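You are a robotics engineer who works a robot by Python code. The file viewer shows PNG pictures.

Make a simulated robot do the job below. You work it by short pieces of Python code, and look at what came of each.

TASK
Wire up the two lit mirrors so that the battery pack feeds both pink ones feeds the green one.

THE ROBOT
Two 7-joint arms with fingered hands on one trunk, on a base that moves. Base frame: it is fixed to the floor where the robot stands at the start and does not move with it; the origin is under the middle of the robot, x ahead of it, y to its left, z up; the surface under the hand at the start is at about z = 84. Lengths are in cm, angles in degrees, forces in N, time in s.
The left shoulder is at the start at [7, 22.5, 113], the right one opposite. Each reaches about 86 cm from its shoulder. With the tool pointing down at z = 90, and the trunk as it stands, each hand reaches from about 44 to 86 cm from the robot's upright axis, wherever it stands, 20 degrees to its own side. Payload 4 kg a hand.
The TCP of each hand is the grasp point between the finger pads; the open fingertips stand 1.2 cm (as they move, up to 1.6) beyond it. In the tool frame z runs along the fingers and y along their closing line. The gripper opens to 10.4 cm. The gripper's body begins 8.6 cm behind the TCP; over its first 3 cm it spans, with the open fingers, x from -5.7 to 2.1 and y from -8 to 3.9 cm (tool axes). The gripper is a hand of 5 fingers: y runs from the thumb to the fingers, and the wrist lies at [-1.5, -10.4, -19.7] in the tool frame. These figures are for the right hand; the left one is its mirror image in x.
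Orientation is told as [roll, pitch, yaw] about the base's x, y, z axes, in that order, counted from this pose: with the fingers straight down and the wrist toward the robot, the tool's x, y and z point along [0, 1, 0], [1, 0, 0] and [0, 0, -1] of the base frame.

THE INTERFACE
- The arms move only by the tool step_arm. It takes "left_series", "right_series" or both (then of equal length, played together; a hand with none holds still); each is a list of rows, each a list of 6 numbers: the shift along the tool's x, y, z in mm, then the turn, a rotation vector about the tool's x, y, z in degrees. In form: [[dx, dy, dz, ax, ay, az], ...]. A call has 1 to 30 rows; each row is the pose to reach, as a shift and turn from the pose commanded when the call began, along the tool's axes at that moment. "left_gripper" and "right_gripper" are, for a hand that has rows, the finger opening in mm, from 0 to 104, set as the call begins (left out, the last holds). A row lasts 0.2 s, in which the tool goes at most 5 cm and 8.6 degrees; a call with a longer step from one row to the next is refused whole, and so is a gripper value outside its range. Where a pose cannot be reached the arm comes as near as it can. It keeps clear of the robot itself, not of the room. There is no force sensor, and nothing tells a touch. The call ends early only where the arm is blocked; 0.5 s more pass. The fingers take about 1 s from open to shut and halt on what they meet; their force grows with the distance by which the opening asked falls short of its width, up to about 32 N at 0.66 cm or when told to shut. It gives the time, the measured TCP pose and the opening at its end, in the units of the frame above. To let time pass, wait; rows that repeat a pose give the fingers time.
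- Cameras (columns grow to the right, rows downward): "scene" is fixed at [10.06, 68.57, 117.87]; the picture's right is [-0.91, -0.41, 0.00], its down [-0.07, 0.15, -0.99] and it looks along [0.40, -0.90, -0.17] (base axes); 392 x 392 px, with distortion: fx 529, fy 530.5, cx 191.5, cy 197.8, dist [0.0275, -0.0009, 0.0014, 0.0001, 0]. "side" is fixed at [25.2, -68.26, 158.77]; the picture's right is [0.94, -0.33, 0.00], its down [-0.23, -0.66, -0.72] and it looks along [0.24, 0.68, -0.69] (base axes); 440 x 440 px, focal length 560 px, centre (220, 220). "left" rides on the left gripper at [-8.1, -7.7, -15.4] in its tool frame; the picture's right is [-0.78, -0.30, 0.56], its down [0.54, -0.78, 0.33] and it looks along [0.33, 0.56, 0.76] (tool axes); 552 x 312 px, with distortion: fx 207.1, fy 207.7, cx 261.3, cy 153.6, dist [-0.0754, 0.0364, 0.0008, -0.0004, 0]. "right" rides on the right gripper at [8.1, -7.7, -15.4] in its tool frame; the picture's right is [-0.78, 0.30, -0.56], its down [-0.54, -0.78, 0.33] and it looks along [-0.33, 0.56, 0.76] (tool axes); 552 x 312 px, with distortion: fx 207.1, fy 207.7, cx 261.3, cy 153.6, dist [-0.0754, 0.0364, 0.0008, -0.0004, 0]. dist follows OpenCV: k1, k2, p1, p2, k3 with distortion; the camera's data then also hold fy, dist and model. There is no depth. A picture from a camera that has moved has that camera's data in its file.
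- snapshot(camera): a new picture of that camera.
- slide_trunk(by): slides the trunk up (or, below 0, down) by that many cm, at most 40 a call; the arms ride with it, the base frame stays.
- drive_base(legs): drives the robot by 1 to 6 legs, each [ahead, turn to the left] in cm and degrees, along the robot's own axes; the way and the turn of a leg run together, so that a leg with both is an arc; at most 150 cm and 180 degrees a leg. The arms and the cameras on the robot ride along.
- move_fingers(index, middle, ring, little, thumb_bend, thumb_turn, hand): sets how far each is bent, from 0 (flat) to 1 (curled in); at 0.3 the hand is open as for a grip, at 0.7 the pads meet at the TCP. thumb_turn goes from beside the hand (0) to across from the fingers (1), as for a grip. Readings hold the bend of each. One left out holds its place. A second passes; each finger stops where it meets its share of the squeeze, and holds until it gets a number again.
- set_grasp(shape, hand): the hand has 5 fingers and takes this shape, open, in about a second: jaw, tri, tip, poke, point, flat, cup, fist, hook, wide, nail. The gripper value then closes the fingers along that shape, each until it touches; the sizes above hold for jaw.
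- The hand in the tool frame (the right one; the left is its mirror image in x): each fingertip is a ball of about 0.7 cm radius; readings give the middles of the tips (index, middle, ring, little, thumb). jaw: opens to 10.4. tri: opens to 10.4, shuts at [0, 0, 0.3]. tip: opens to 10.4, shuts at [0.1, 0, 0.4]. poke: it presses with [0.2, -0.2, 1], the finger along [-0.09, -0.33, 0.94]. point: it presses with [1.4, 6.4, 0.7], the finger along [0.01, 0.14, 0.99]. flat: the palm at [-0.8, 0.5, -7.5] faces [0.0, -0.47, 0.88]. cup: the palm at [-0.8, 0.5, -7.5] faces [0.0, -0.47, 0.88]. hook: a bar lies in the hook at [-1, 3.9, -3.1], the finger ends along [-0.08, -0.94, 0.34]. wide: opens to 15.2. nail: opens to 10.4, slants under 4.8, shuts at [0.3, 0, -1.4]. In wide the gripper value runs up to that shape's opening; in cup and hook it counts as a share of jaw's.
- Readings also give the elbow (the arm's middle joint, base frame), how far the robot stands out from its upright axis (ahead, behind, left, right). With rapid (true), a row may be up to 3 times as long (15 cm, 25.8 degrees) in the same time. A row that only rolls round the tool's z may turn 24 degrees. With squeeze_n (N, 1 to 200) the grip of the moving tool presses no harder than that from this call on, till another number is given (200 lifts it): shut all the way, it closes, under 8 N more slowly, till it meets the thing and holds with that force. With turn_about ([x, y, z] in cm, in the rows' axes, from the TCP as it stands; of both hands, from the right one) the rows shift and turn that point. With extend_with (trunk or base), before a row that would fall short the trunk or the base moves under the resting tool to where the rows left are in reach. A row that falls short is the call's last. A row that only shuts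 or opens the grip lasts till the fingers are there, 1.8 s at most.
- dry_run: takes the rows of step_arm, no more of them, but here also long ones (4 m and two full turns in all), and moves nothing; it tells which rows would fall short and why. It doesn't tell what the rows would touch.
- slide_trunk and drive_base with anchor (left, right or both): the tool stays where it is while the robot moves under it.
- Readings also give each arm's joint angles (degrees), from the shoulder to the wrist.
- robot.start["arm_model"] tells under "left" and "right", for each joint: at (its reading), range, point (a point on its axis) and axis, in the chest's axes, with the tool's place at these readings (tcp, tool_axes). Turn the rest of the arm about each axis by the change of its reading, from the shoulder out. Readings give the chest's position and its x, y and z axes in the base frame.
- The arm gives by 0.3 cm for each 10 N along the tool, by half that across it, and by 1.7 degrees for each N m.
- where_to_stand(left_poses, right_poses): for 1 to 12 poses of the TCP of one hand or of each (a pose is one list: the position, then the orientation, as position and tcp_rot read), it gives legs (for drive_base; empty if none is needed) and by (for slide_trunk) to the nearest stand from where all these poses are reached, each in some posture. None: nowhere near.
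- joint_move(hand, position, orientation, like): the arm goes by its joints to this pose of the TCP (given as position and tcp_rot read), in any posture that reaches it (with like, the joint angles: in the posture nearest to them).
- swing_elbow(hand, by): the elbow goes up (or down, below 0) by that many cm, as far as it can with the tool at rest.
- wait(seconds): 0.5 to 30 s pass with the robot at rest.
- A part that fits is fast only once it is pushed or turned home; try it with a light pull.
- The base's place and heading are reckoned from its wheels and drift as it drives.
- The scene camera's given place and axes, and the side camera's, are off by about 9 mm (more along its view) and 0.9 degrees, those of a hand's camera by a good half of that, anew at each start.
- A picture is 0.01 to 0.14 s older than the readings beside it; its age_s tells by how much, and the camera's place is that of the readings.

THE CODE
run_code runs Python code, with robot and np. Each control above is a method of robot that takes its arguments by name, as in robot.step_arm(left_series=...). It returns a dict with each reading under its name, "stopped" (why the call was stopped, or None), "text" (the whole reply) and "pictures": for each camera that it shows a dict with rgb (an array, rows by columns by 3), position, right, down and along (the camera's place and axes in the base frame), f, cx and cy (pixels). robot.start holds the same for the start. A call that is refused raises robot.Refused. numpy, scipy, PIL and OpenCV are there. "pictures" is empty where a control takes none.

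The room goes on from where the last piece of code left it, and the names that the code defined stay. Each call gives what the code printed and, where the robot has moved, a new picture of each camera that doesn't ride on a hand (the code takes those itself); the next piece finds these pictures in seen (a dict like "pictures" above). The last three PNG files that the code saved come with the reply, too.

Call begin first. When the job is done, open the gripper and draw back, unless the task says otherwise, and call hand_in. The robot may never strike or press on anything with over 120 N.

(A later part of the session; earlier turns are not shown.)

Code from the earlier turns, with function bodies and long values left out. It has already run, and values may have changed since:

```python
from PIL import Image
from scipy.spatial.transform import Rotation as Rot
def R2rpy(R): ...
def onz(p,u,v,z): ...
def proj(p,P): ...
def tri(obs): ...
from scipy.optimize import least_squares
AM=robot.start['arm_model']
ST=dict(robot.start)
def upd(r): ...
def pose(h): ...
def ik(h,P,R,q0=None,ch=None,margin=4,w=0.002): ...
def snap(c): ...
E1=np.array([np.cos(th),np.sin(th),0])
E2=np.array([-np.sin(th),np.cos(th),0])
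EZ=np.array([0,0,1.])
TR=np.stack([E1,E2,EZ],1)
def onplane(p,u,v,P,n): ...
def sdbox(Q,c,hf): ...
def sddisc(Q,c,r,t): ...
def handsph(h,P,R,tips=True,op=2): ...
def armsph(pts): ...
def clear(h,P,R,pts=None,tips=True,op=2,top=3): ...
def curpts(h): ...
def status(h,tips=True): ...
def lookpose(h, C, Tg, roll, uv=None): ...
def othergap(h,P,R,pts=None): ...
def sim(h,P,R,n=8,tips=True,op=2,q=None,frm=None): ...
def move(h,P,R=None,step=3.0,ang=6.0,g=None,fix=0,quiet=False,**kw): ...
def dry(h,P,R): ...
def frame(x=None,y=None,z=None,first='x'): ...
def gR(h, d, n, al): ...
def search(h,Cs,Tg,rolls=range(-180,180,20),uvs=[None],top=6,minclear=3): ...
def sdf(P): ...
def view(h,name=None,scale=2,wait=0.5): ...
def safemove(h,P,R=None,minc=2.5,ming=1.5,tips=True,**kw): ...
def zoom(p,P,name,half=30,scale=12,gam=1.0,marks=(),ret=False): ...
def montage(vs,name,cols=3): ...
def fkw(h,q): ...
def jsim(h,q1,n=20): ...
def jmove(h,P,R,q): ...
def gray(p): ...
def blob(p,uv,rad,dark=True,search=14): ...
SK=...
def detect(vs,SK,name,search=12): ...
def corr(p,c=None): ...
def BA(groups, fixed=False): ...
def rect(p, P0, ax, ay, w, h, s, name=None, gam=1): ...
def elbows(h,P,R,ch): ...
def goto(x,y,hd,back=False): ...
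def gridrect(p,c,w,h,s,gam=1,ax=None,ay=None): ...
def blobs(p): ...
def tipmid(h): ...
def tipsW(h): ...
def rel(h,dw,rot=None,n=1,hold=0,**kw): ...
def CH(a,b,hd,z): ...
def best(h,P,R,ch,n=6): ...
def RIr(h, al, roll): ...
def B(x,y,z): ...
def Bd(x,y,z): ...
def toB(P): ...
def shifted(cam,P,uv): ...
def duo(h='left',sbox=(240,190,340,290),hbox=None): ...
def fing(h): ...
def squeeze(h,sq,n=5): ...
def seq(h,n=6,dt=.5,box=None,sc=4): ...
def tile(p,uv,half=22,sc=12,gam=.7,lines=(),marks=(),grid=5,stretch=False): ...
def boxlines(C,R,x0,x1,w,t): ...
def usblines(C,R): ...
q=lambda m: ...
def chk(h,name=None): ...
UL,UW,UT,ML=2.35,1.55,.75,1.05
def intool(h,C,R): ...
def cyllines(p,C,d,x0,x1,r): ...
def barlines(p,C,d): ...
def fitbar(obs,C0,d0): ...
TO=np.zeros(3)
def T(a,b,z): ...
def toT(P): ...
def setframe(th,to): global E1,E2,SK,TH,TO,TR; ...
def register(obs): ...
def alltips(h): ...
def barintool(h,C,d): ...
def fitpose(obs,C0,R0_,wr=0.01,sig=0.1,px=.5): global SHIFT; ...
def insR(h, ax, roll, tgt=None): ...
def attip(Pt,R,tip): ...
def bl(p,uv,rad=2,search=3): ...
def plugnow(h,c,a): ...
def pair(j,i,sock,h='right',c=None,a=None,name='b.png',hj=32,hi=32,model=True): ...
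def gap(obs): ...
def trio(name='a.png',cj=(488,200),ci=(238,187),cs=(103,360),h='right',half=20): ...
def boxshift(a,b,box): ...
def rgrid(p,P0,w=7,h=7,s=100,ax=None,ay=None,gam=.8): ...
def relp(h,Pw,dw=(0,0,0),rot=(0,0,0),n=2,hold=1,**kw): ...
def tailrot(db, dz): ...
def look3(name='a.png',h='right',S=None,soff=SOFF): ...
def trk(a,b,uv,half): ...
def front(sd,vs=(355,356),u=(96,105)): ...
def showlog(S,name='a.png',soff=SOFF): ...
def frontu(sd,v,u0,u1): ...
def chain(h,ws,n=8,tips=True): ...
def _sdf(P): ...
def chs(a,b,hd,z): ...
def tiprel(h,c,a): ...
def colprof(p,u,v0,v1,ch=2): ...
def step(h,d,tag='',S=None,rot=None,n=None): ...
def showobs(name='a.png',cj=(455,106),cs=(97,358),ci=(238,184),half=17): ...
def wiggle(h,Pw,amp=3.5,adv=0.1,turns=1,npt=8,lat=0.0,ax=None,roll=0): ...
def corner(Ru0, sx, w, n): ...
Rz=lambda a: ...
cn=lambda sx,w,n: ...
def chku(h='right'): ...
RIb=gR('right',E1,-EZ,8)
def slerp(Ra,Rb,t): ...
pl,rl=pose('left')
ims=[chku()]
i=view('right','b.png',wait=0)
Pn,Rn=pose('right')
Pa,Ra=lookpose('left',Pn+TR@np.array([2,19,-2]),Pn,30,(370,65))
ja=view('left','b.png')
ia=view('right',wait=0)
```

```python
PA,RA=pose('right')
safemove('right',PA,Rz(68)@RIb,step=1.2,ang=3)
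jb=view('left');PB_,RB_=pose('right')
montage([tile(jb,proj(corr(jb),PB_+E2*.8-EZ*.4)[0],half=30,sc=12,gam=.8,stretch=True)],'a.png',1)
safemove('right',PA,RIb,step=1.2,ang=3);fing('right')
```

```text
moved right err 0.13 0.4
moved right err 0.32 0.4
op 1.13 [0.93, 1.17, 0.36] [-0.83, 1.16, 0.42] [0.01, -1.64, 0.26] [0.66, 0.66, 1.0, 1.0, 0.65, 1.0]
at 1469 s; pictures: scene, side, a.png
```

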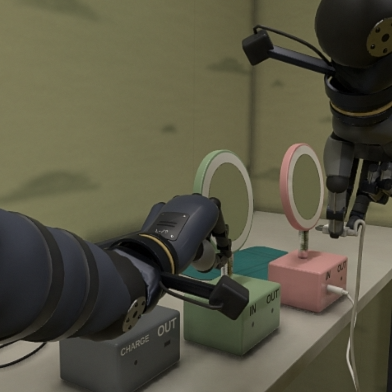

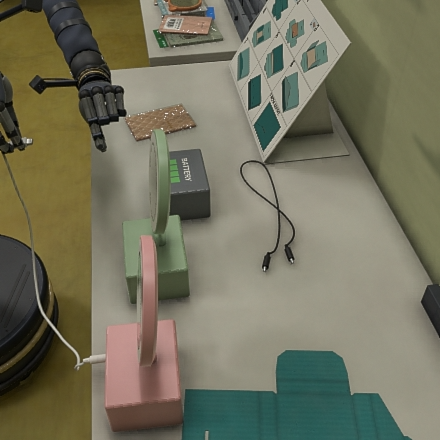

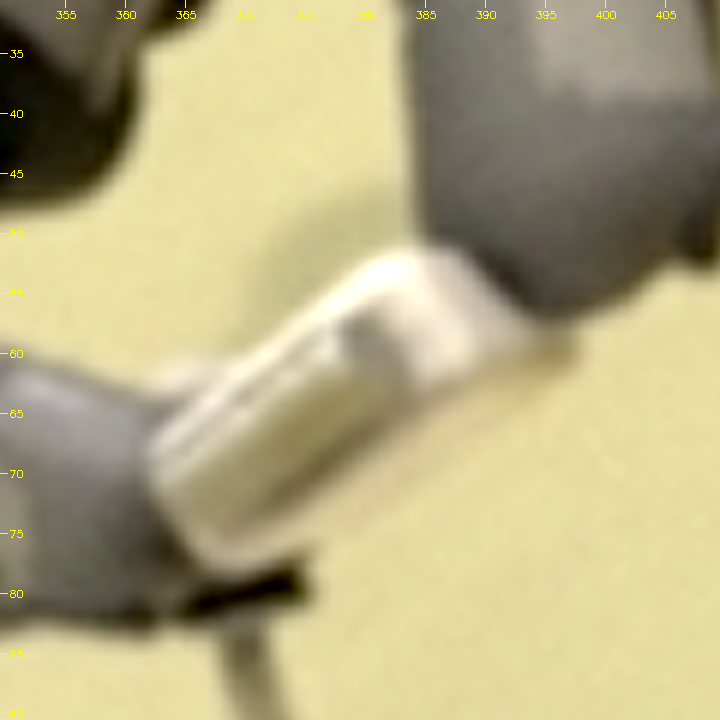

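```python
def fittool(obs,c0,r0,sig=.1,px=.5):
    ids=sorted({id(o[0]) for o in obs});pcs={id(o[0]):corr(o[0]) for o in obs}
    def f(x):
        r=Rot.from_rotvec(x[3:6]).as_matrix()@r0;out=[]
        for p,(P,R),m,uv in obs:
            k=ids.index(id(p));sh=x[6+3*k:9+3*k]
            out.append((proj(pcs[id(p)],P+sh+R@(c0+x[:3]+r@np.array(m)))[0]-uv)/px)
        return np.r_[np.concatenate(out),.01*x[3:6],x[6:]/sig]
    s=least_squares(f,np.zeros(6+3*len(ids)));e=s.fun[:2*len(obs)]*px;print('res',np.abs(e).max().round(2),np.sqrt((e**2).mean()).round(2),s.x[6:])
    global SHIFT;SHIFT={k:s.x[6+3*i:9+3*i] for i,k in enumerate(ids)}
    return c0+s.x[:3],Rot.from_rotvec(s.x[3:6]).as_matrix()@r0
k_=lambda x,y,z:(x*UL/2,y*UW/2,z*UT/2);A_=(PA,RA);B_=(PB_,RB_)
obs=[(ia,A_,k_(1,1,-1),(243.5,174)),(ia,A_,k_(-1,1,-1),(266.3,186.3)),(ia,A_,k_(1,-1,-1),(237.3,188.8)),(ia,A_,k_(1,-1,1),(234.8,191.8)),
(ja,A_,k_(1,-1,-1),(356,72.3)),(ja,A_,k_(1,-1,1),(362,82)),(ja,A_,k_(-1,-1,-1),(391.3,51.3)),(ja,A_,k_(-1,-1,1),(397,61)),
(jb,B_,k_(1,1,-1),(361,68)),(jb,B_,k_(1,-1,-1),(382,50.8)),(jb,B_,k_(1,1,1),(367,79.3)),(jb,B_,k_(1,-1,1),(388.7,61.5))]
r0=Rot.from_euler('y',-8,degrees=True).as_matrix()
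cU,rU=fittool(obs,np.array([.25,0,.5]),r0);print(cU,rU,'alpha',np.degrees(np.arctan2(rU[2,0],rU[0,0])),'yaw',np.degrees(np.arcsin(rU[1,0])),'roll',np.degrees(np.arcsin(rU[2,1])))
montage([tile(p,c,half=hf,sc=int(264/hf),gam=.7,stretch=True,lines=usblines(P+SHIFT[id(p)]+R@cU,R@rU)) for p,(P,R),c,hf in ((ia,A_,(250,186),24),(ja,A_,(372,66),33),(jb,B_,(378,62),24))],'a.png',3)
for k in (0,1,4): print(rU.T@(np.array(ST['right_fingertips'][k])-cU))
```

```text
res 1.76 0.59 [ 0.1   0.06 -0.   -0.03  0.11 -0.1  -0.07 -0.04  0.1 ]
[ 0.47 -0.22  0.65] [[ 1.   -0.01 -0.08]
 [ 0.    1.   -0.02]
 [ 0.08  0.02  1.  ]] alpha 4.385980746561525 yaw 0.2062165962826997 roll 1.312611169120729
[ 0.44  1.38 -0.36]
[-1.31  1.38 -0.16]
[-0.49 -1.43 -0.32]
at 1469 s; pictures: a.png
```

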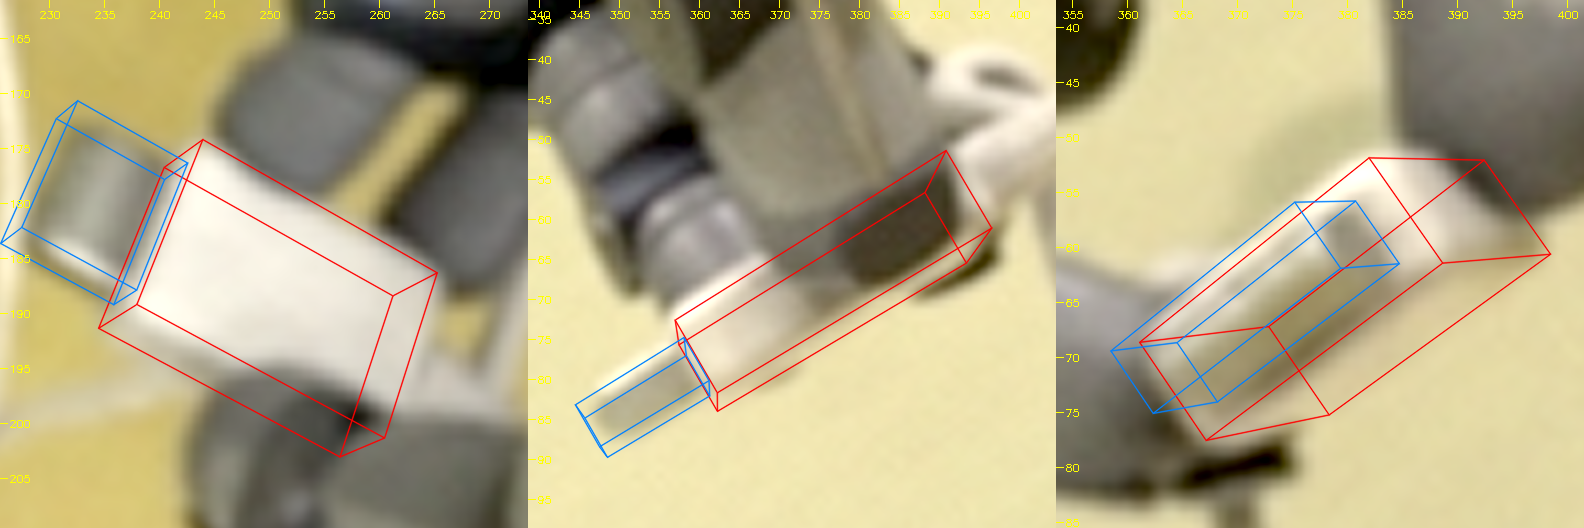

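```python
Pc,Rc=lookpose('left',T(19,36,93),SK['bOUT'],30,(400,90))
chain('left',[(T(30,32,106),Ra),(Pc,Rc)])
o=search('left',[T(19,36,93),T(17,38,92),T(20,40,91)],SK['bOUT'],rolls=range(0,121,20),uvs=[(420,80),(470,150),(440,230)],top=6,minclear=4)
```

```text
left [ 30.  32. 106.] [ -2. -57. -93.] 0 err 0.0 (8.7, 'gdisc', 'itip') og 11.3 [  72.   29. -102.   84.   56.   27.   19.] [ 18.  81. 120.]
  left [38. 35. 89.] [  5. -49. -45.] 54 err 0.0 (2.9, 'table', 'ttip') og 16.5 [ 38.  13. -75.  70. 120.  44. -73.] [  8.  74. 104.]
17 [24.1  29.62 92.97] (440, 230) 60 [ 37.94  18.92 100.85] [  69.22  -63.49 -122.83] {'err': np.float64(0.0), 'worst': (6.1, 'table', 'wrist', np.float64(1.0)), 'og': 11.8, 'q': array([ 39.,  10., -70.,  65.,  56.,  40., -43.]), 'elb': array([ 22.,  68., 105.])} (6.1, 'table', 'wrist') 47
19 [22.59 32.01 91.97] (440, 230) 60 [ 36.18  21.66 100.7 ] [  75.55  -64.58 -128.58] {'err': np.float64(0.0), 'worst': (5.5, 'table', 'wrist', np.float64(1.0)), 'og': 11.7, 'q': array([ 35.,  14., -70.,  70.,  54.,  44., -44.]), 'elb': array([ 21.,  70., 104.])} (5.5, 'table', 'wrist') 49
21 [25.96 33.3  90.97] (420, 80) 40 [44.08 27.   91.17] [ 22.29 -56.38 -63.9 ] {'err': np.float64(0.0), 'worst': (4.0, 'bbox', 'ttip', np.float64(0.6)), 'og': 13.8, 'q': array([ 18.,   3., -34.,  70.,  54.,  17., -54.]), 'elb': array([12., 69., 99.])} (4.2, 'table', 'wrist') 51
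25 [25.96 33.3  90.97] (470, 150) 60 [41.05 24.8  99.23] [  72.19  -62.15 -116.47] {'err': np.float64(0.0), 'worst': (4.5, 'table', 'wrist', np.float64(1.0)), 'og': 12.6, 'q': array([ 32.,  15., -62.,  69.,  55.,  41., -50.]), 'elb': array([ 20.,  71., 103.])} (4.5, 'table', 'wrist') 55
25 [24.1  29.62 92.97] (440, 230) 80 [ 34.66  16.5  102.16] [  79.61  -44.77 -135.22] {'err': np.float64(0.0), 'worst': (8.0, 'table', 'cam', np.float64(1.0)), 'og': 10.8, 'q': array([ 41.,  11., -70.,  70.,  46.,  29., -51.]), 'elb': array([ 23.,  67., 105.])} (8.0, 'table', 'cam') 55
26 [25.96 33.3  90.97] (440, 230) 80 [ 34.43  19.71 101.53] [  86.34  -45.57 -147.17] {'err': np.float64(0.0), 'worst': (5.8, 'table', 'cam', np.float64(1.0)), 'og': 11.2, 'q': array([ 46.,  16., -82.,  67.,  44.,  43., -42.]), 'elb': array([ 26.,  69., 108.])} (5.8, 'table', 'cam') 56
at 1469 s; pictures: none, as the robot has not moved
```

```python
import contextlib
@contextlib.contextmanager
def fake(h,P,R):
    q,e,pts=ik(h,P,R);old={k:ST[h+k] for k in ('_position','_tcp_rot','_joint angles')}
    ST[h+'_position']=list(P);ST[h+'_tcp_rot']=list(R2rpy(R));ST[h+'_joint angles']=list(q);print('fake',e,q.round())
    try: yield
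    finally:
        for k,v in old.items(): ST[h+k]=v
def insU(rU):
    return frame(x=E1,z=-EZ)@rU.T
RIb=insU(rU);tipU=cU+rU[:,0]*(UL/2+.92);print(R2rpy(RIb))
PIb=attip(SK['bOUT']+E1*.9,RIb,tipU);print(clear('right',PIb,RIb,op=1.2))
def search2(h,Cs,Tg,rolls,uvs,top=8):
    out=[];rg=np.array(AM[h]['range'])
    for C in Cs:
      for uv in uvs:
        for roll in rolls:
            P,R=lookpose(h,np.array(C,float),Tg,roll,uv)
            if clear(h,P,R,None,True,ST[h+'_opening'])[0][0]<2.5: continue
            s=sim(h,P,R,n=4);q,e,pts=ik(h,P,R,s['q'],margin=1);c=clear(h,P,R,pts,True,ST[h+'_opening'])[0];g=othergap(h,P,R,pts)
            m=min((q-rg[:,0]).min(),(rg[:,1]-q).min())
            if e<.1: out.append((min(c[0],g),toT(C).round(),uv,roll,P,R,c,g,round(m),q.round()))
    out.sort(key=lambda x:-x[0])
    for o in out[:top]: print(o[1],o[2],o[3],toT(o[4]).round(1),o[6],'og',o[7],'m',o[8],o[9])
    return out
with fake('right',PIb,RIb):
    o=search2('left',[T(a,b,z) for a,b in ((20,40),(23,40),(22,44),(25,44)) for z in (90,92)],SK['bOUT'],range(0,81,15),[(420,80),(470,150),(480,90)],12)
```

```text
[   4.38   -1.33 -102.55]
[(0.3, 'bbox', 'index'), (3.4, 'table', 'ttip'), (4.3, 'gbox', 'index')]
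fake 0.002821836258968763 [ 71.  10. -98.  45.  47. -84. 123.]
[20. 40. 92.] (420, 80) 45 [39.  37.6 92.9] (6.0, 'table', 'wrist') og 7.5 m 22 [ 15.  -1. -26.  73.  35.   9. -47.]
[22. 44. 92.] (420, 80) 60 [39.7 38.1 96.4] (5.8, 'table', 'cam') og 5.9 m 38 [ 25.  15. -45.  75.  46.  15. -50.]
[20. 40. 92.] (480, 90) 45 [38.8 38.9 95.6] (5.4, 'table', 'wrist') og 6.9 m 27 [ 16.   4. -34.  74.  48.  23. -54.]
[23. 40. 92.] (420, 80) 45 [41.7 35.9 92.8] (5.4, 'table', 'wrist') og 7.1 m 30 [ 27.   7. -41.  64.  55.  14. -50.]
[25. 44. 92.] (420, 80) 60 [42.2 36.6 96.3] (5.4, 'table', 'cam') og 6.1 m 42 [ 40.  19. -64.  66.  56.  24. -43.]
[22. 44. 92.] (420, 80) 45 [40.5 39.1 93. ] (5.3, 'table', 'wrist') og 9.2 m 38 [ 27.  15. -48.  71.  59.  17. -47.]
[22. 44. 92.] (480, 90) 60 [39.1 39.1 99.1] (5.8, 'table', 'cam') og 5.3 m 42 [ 28.  19. -53.  75.  53.  30. -52.]
[25. 44. 92.] (420, 80) 45 [43.  37.5 92.9] (5.3, 'table', 'wrist') og 9.0 m 41 [ 41.  18. -67.  61.  64.  25. -34.]
[25. 44. 92.] (480, 90) 60 [41.6 37.5 99.1] (5.4, 'table', 'cam') og 5.2 m 43 [ 40.  20. -67.  65.  56.  36. -42.]
[20. 40. 90.] (420, 80) 60 [38.2 36.7 95.2] (4.9, 'table', 'cam') og 5.3 m 27 [ 18.   4. -35.  72.  37.  19. -56.]
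[23. 40. 92.] (480, 90) 45 [41.7 37.2 95.5] (4.5, 'table', 'wrist') og 6.7 m 34 [ 29.  11. -51.  65.  62.  30. -51.]
[20. 40. 90.] (480, 90) 60 [37.3 37.7 97.9] (4.8, 'table', 'wrist') og 4.4 m 32 [ 21.   9. -45.  72.  46.  34. -58.]
at 1469 s; pictures: none, as the robot has not moved
```

```python
Pc,Rc=lookpose('left',T(17,31,93),SK['bOUT'],50,(440,170))
PO,RO=lookpose('left',T(22,41,92),SK['bOUT'],45,(420,80))
chain('left',[(T(29,30,106),Ra),(Pc,Rc),(PO+EZ*4,RO),(PO,RO)])
safemove('left',T(29,30,106),Ra);safemove('left',Pc,Rc);jc=view('left','b.png')
safemove('left',PO+EZ*4,RO);safemove('left',PO,RO);jo=view('left','c.png')
montage([tile(p,proj(corr(p),SK['bOUT'])[0],half=22,sc=14,gam=.7,stretch=True) for p in (jc,jo)],'a.png',2)
```

```text
left [ 29.  30. 106.] [ -2. -57. -93.] 0 err 0.0 (8.5, 'gdisc', 'itip') og 11.1 [ 70.  27. -99.  84.  58.  25.  16.] [ 18.  79. 119.]
  left [36. 31. 98.] [ 44. -64. -77.] 61 err 0.0 (5.9, 'bbox', 'ttip') og 14.0 [ 14. -13. -28.  67.  32.  27. -57.] [-6. 64. 99.]
  left [41. 37. 97.] [ 31. -54. -76.] 16 err 0.0 (6.2, 'bbox', 'ttip') og 18.0 [ 20.   2. -27.  77.  41.   2. -47.] [-0. 71. 99.]
  left [41. 37. 93.] [ 31. -54. -76.] 0 err 0.0 (5.4, 'table', 'wrist') og 25.0 [ 22.   5. -35.  69.  42.  11. -43.] [  1.  72. 100.]
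moved left err 0.03 0.1
moved left err 0.16 0.4
moved left err 0.18 0.5
moved left err 0.05 0.5
at 1480 s; pictures: scene, side, b.png, c.png, a.png
```

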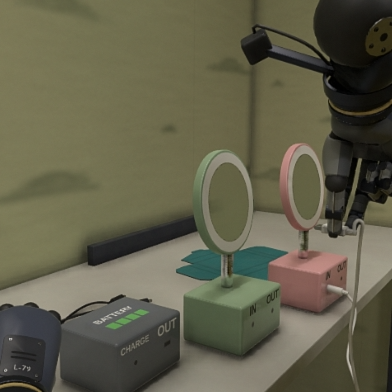

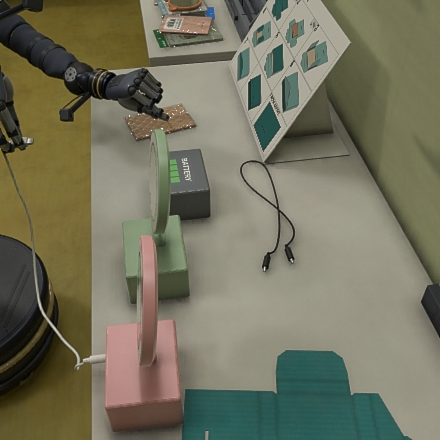

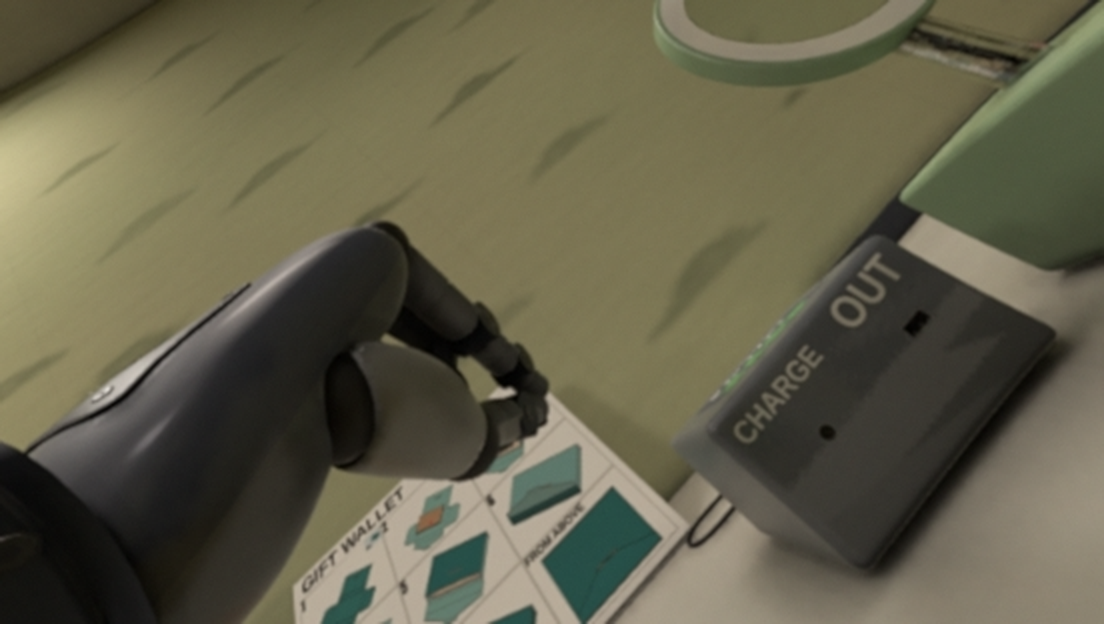

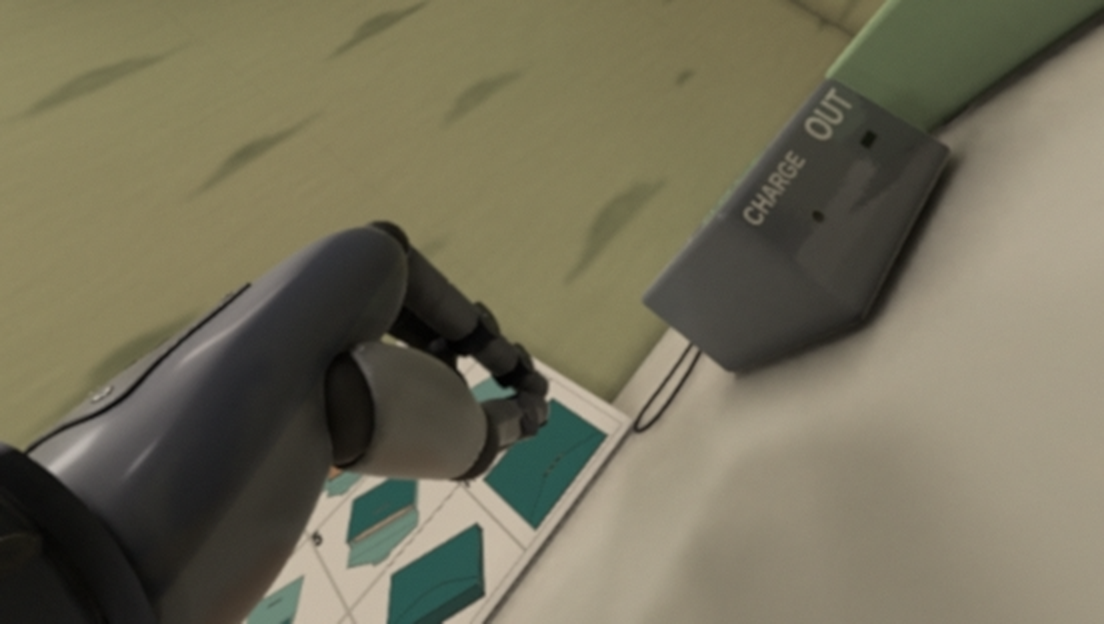

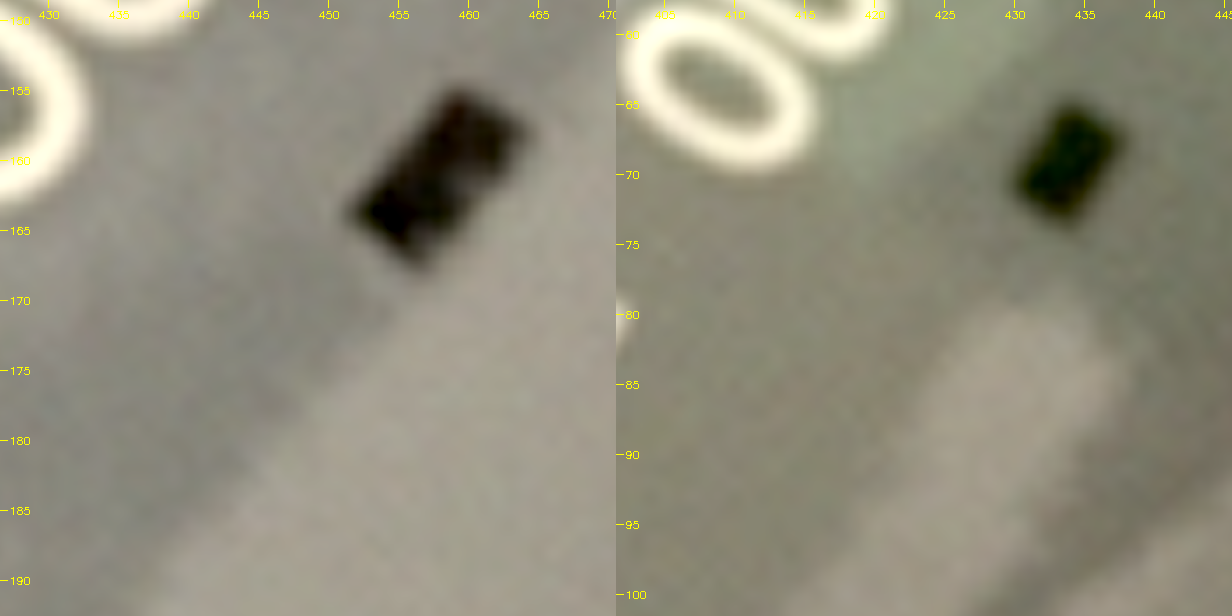

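```python
register([(jc,'bOUT',(457.8,161.3)),(jo,'bOUT',(433.8,69.1)),(jc,'bCH',(413.5,216)),(jo,'bCH',(408.8,108)),(i,'bOUT',(40,179))])
Sb=SK['bOUT'];RIb=insU(rU)
P1=attip(Sb-E1*11+EZ*7,RIb,tipU);P2=attip(Sb-E1*7+EZ*.5,RIb,tipU)
chain('right',[(P1,RIb),(P2,RIb),(attip(Sb-E1*2,RIb,tipU),RIb)])
safemove('right',P1,RIb,step=1.2);r1=view('right')
safemove('right',P2,RIb,step=1);r2=view('right','b.png');j=view('left','c.png',wait=0);fing('right')
montage([tile(p,proj(corr(p),Sb)[0],half=22,sc=12,gam=.7,stretch=True,marks=[Sb]) for p in (r1,r2,j)],'a.png',3)
```

```text
reg [-13.18  -3.41  -1.42   0.06] res 1.19
  right [24. 17. 96.] [   4.   -1. -103.] 4 err 0.0 (9.9, 'gbox', 'itip') og 15.8 [  76.   35.  -96.   94.   49. -103.  139.] [ -0.   8. 122.]
  right [28. 17. 89.] [   4.   -1. -103.] 0 err 0.0 (3.9, 'table', 'ttip') og 11.0 [ 71.  26. -98.  77.  45. -94. 136.] [  2.  11. 119.]
  right [33. 17. 89.] [   4.   -1. -103.] 0 err 0.0 (3.0, 'bbox', 'index') og 9.0 [ 71.  18. -97.  60.  46. -89. 129.] [  4.  15. 119.]
moved right err 0.16 0.4
moved right err 0.18 0.1
op 1.13 [0.93, 1.17, 0.36] [-0.83, 1.16, 0.42] [0.01, -1.64, 0.26] [0.66, 0.66, 1.0, 1.0, 0.65, 1.0]
at 1488 s; pictures: scene, side, b.png, c.png, a.png
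```

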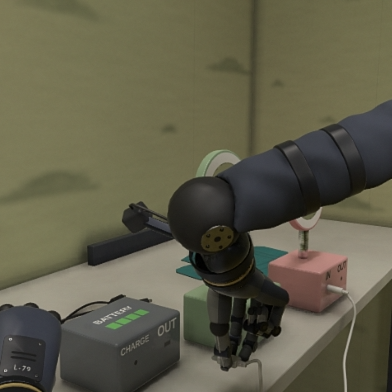

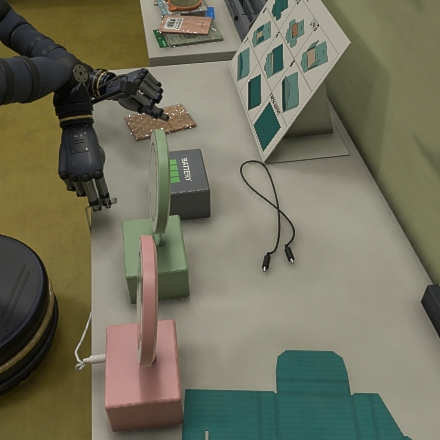

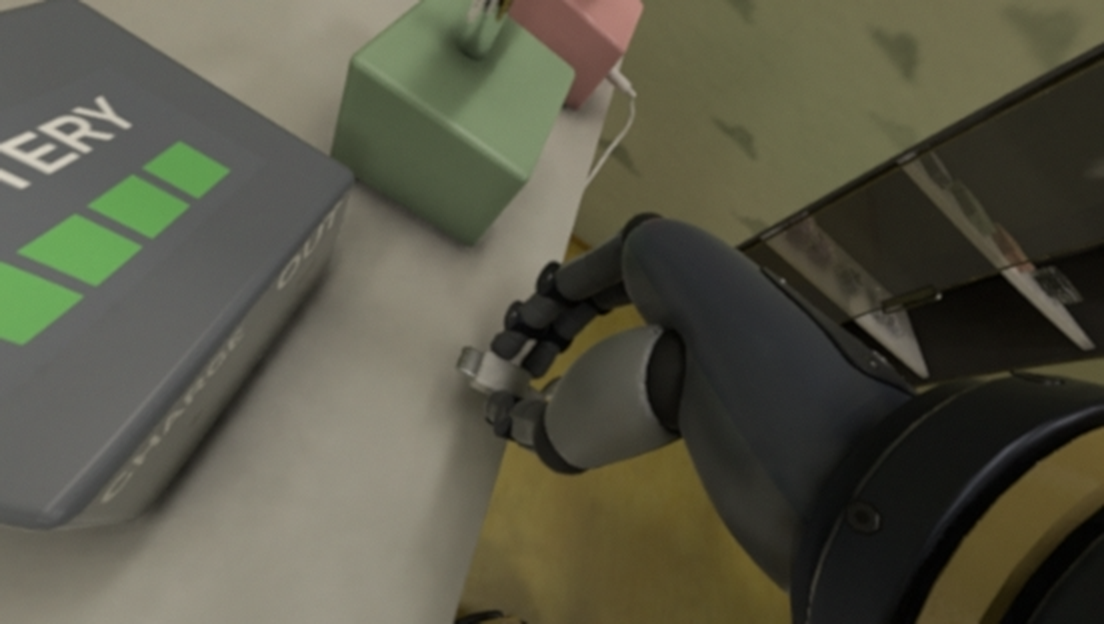

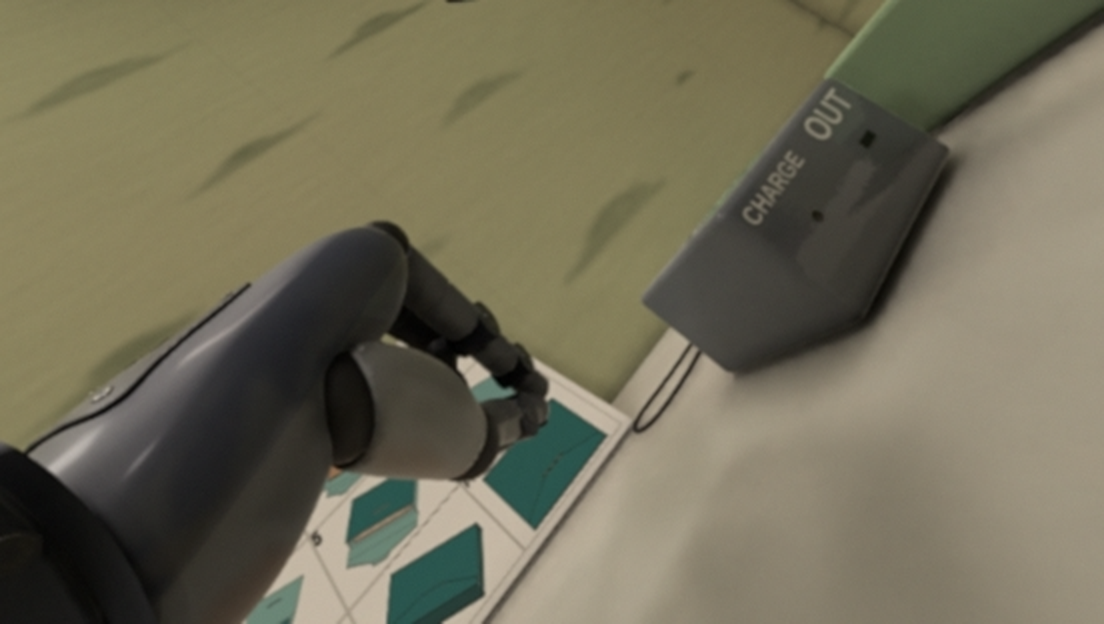

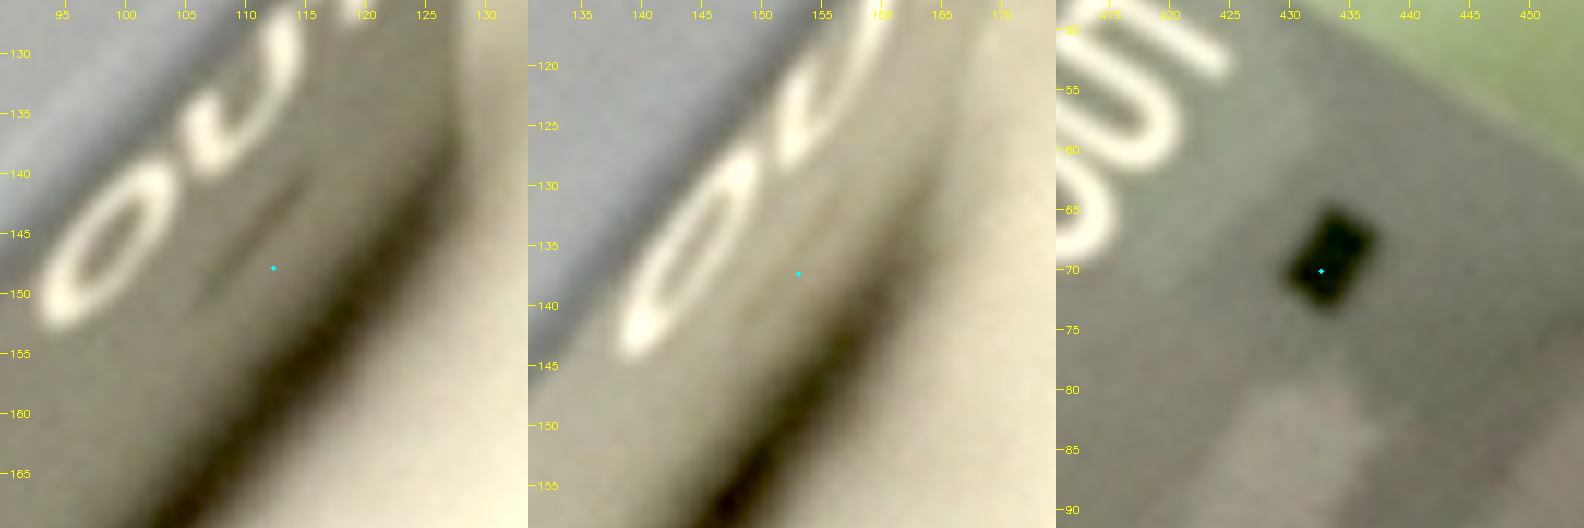

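```python
Sr,e=tri([(corr(r1),111,145),(corr(i),40,179),(corr(j),433.6,69.1)]);print(toT(Sr),e)
Sr2,e=tri([(corr(r1),111,145),(corr(i),40,179)]);print(toT(Sr2),e)
safemove('right',attip(Sr-E1*2,RIb,tipU),RIb,step=.8,minc=1.5)
r3=view('right');j=view('left',wait=0);sc_=snap('scene');SC0=sc_;status('right')
montage([rgrid(r2,T(40,20.8,91.05),16,16,44),rgrid(r3,T(40,20.8,91.05),16,16,44)],'a.png',2)
montage([tile(j,(432,52),half=30,sc=9,gam=.7,stretch=True),tile(r3,(232,180),half=30,sc=9,gam=.7,stretch=True),tile(sc_,(180,346),half=30,sc=9,gam=.7,stretch=True)],'b.png',3)
```

```text
[37.81 17.55 87.94] [0.16, 0.1, 0.13]
[37.85 17.59 88.01] [0.12, 0.12]
moved right err 0.31 0.4
right P [32.92  8.09 88.52] T [33.21 17.55 88.46] rpy [4.4, -1.4, -102.6] op 1.13 q [72.1, 17.9, -99.5, 59.9, 47.7, -88.0, 129.5] elb [4.61, 12.51, 119.47] [(2.9, 'bbox', 'index'), (3.3, 'table', 'ttip'), (4.4, 'gbox', 'index')]
at 1490 s; pictures: scene, side, a.png, b.png
```

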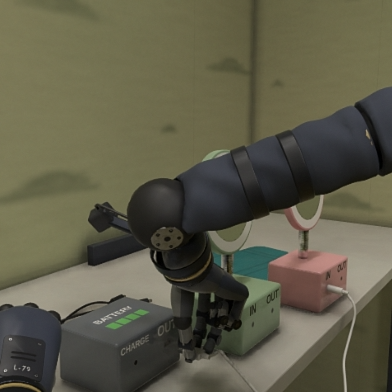

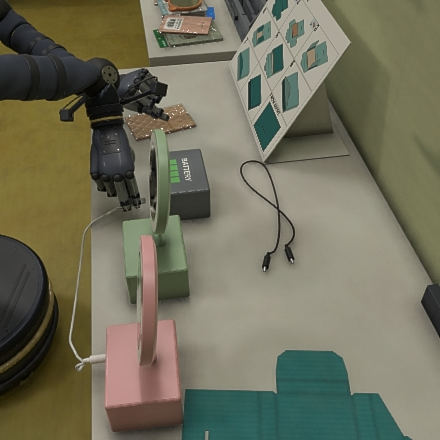

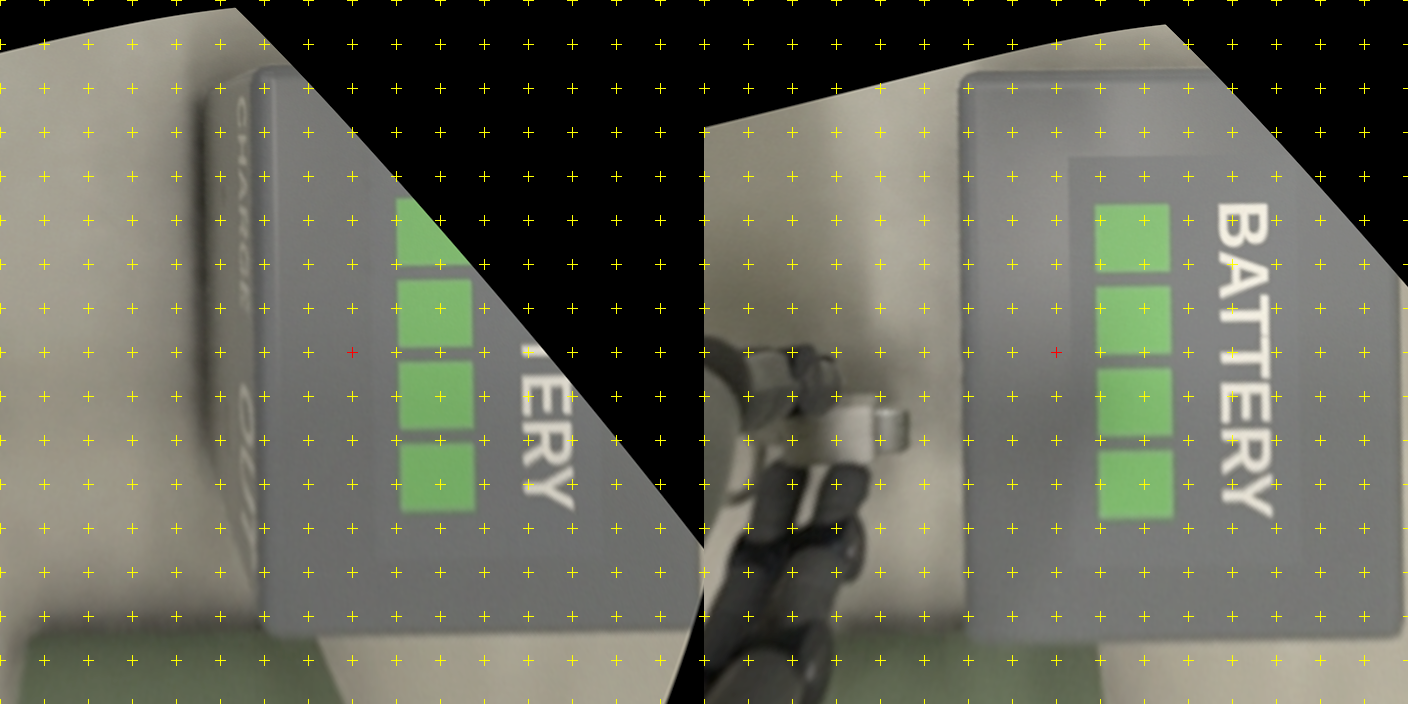

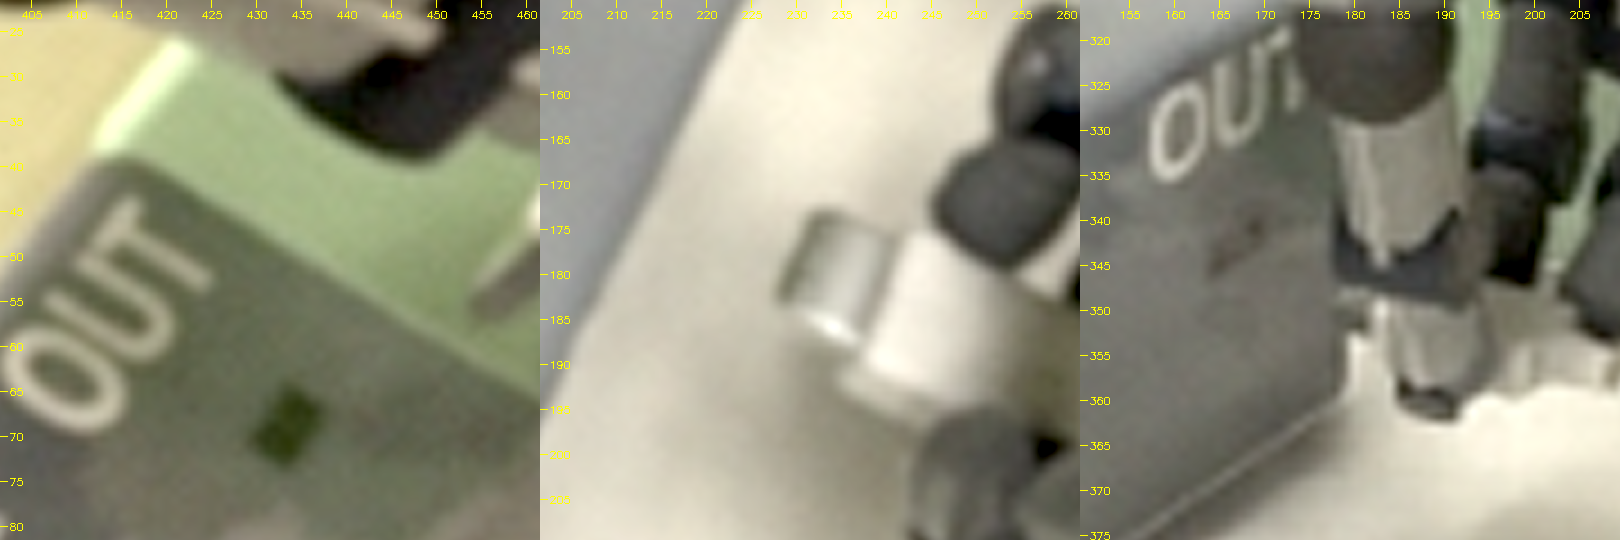

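```python
EB=Rz(.75)@E1;EB2=Rz(.75)@E2
Pn,Rn=pose('right');Cw,Rw=Pn+Rn@cU,Rn@rU
montage([tile(j,(455,52),half=30,sc=13,gam=.8,stretch=True),tile(j,(455,52),half=30,sc=13,gam=.8,stretch=True,lines=usblines(Cw,Rw),marks=[Sr])],'a.png',2)
montage([rgrid(r3,T(36,17.5,87.9),8,6,100,gam=.7),rgrid(j,T(36,17.5,87.9),8,6,100,ax=E1,ay=-EZ,gam=.6)],'b.png',2)
print(toT(Pn+Rn@tipU),toT(corr(r3)['position']),toT(corr(j)['position']))
```

```text
[35.82 17.77 87.84] [ 39.68  25.49 104.06] [23.93 40.71 91.98]
at 1490 s; pictures: a.png, b.png
```

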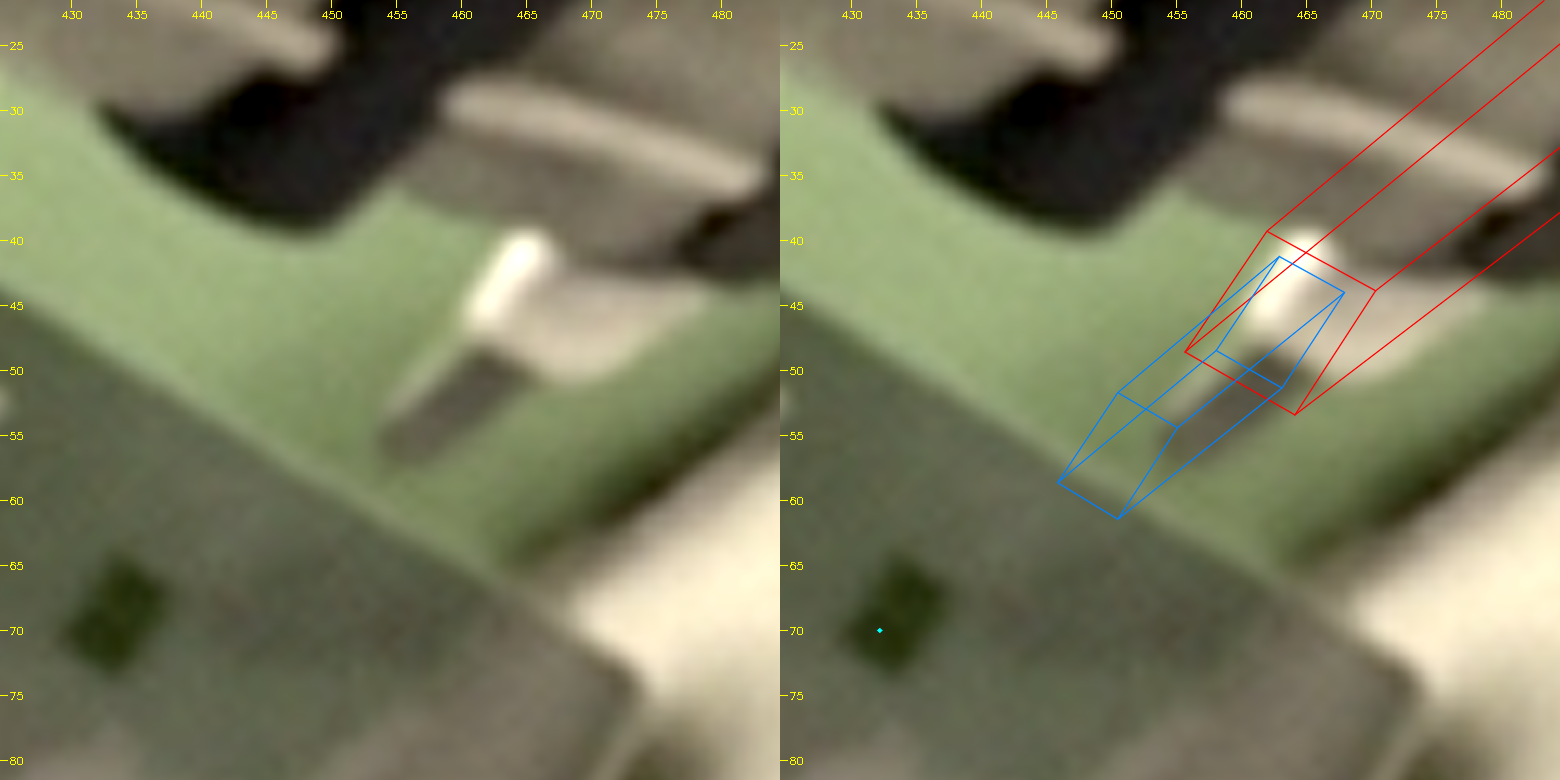

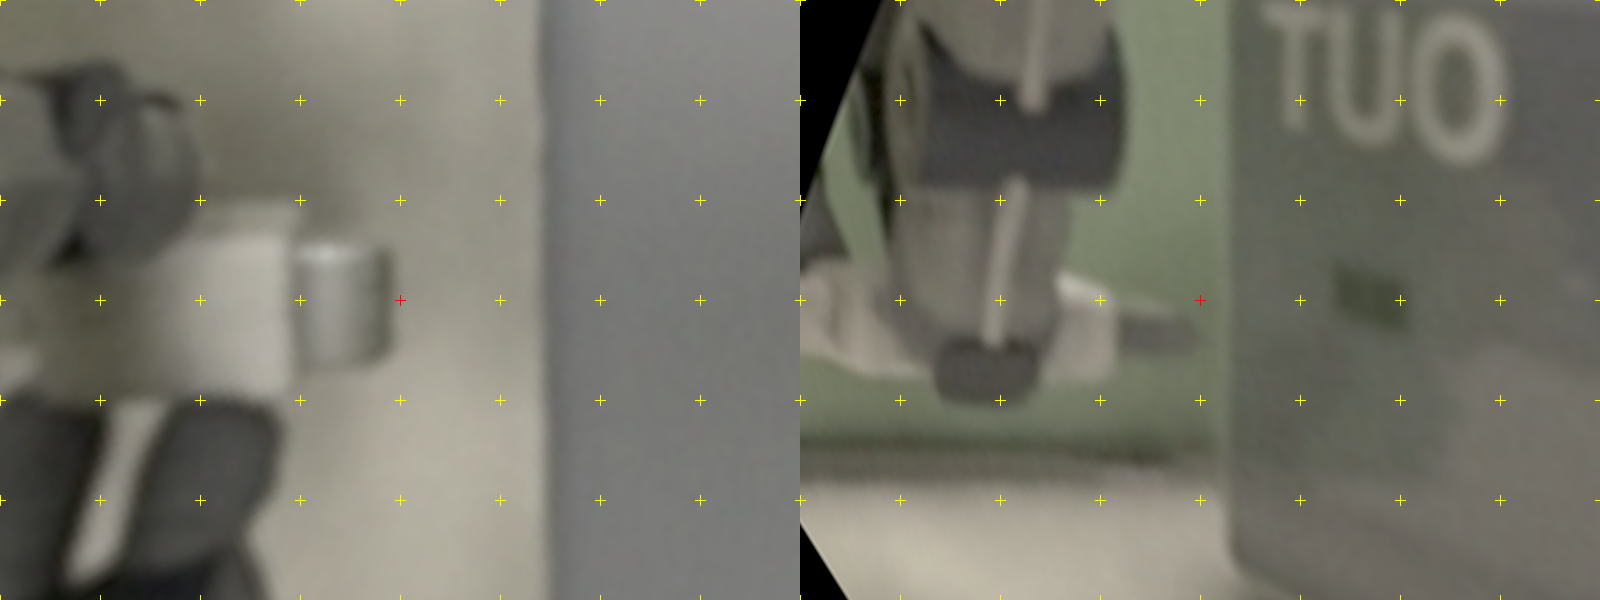

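```python
print(toT(onz(corr(r1),111,145,87.98+TO[2])))
relp('right',Pn+Rn@tipU,dw=EB*1.45+EB2*.13+EZ*.28,rot=(0,0,0),n=5)
r4=view('right');j=view('left',wait=0);sc_=snap('scene');status('right');fing('right')
montage([rgrid(r1,T(40,20.8,91.05),16,16,44),rgrid(r4,T(40,20.8,91.05),16,16,44)],'a.png',2)
montage([rgrid(r4,T(37,17.5,87.95),6,5,100,gam=.7),rgrid(j,T(37,17.5,87.95),6,5,100,ax=E1,ay=-EZ,gam=.6),tile(sc_,(172,346),half=25,sc=10,gam=.6,stretch=True)],'b.png',3) if 0 else None
Image.fromarray(np.hstack([rgrid(r4,T(37,17.5,87.95),5,5,100,gam=.7)['rgb'],rgrid(j,T(37,17.5,87.95),5,5,100,ax=E1,ay=-EZ,gam=.6)['rgb'],tile(sc_,(172,346),half=25,sc=10,gam=.6,stretch=True)['rgb']])).save('b.png')
```

```text
[37.96 17.51 87.98]
right P [34.43  7.77 88.84] T [34.75 17.58 88.78] rpy [4.4, -1.4, -102.6] op 1.13 q [72.9, 15.1, -100.4, 54.8, 49.3, -86.5, 127.6] elb [5.56, 13.41, 119.96] [(1.5, 'bbox', 'index'), (3.7, 'table', 'ttip'), (4.5, 'gbox', 'index')]
op 1.13 [0.93, 1.17, 0.36] [-0.83, 1.16, 0.42] [0.01, -1.64, 0.26] [0.66, 0.66, 1.0, 1.0, 0.65, 1.0]
at 1492 s; pictures: scene, side, a.png, b.png
```

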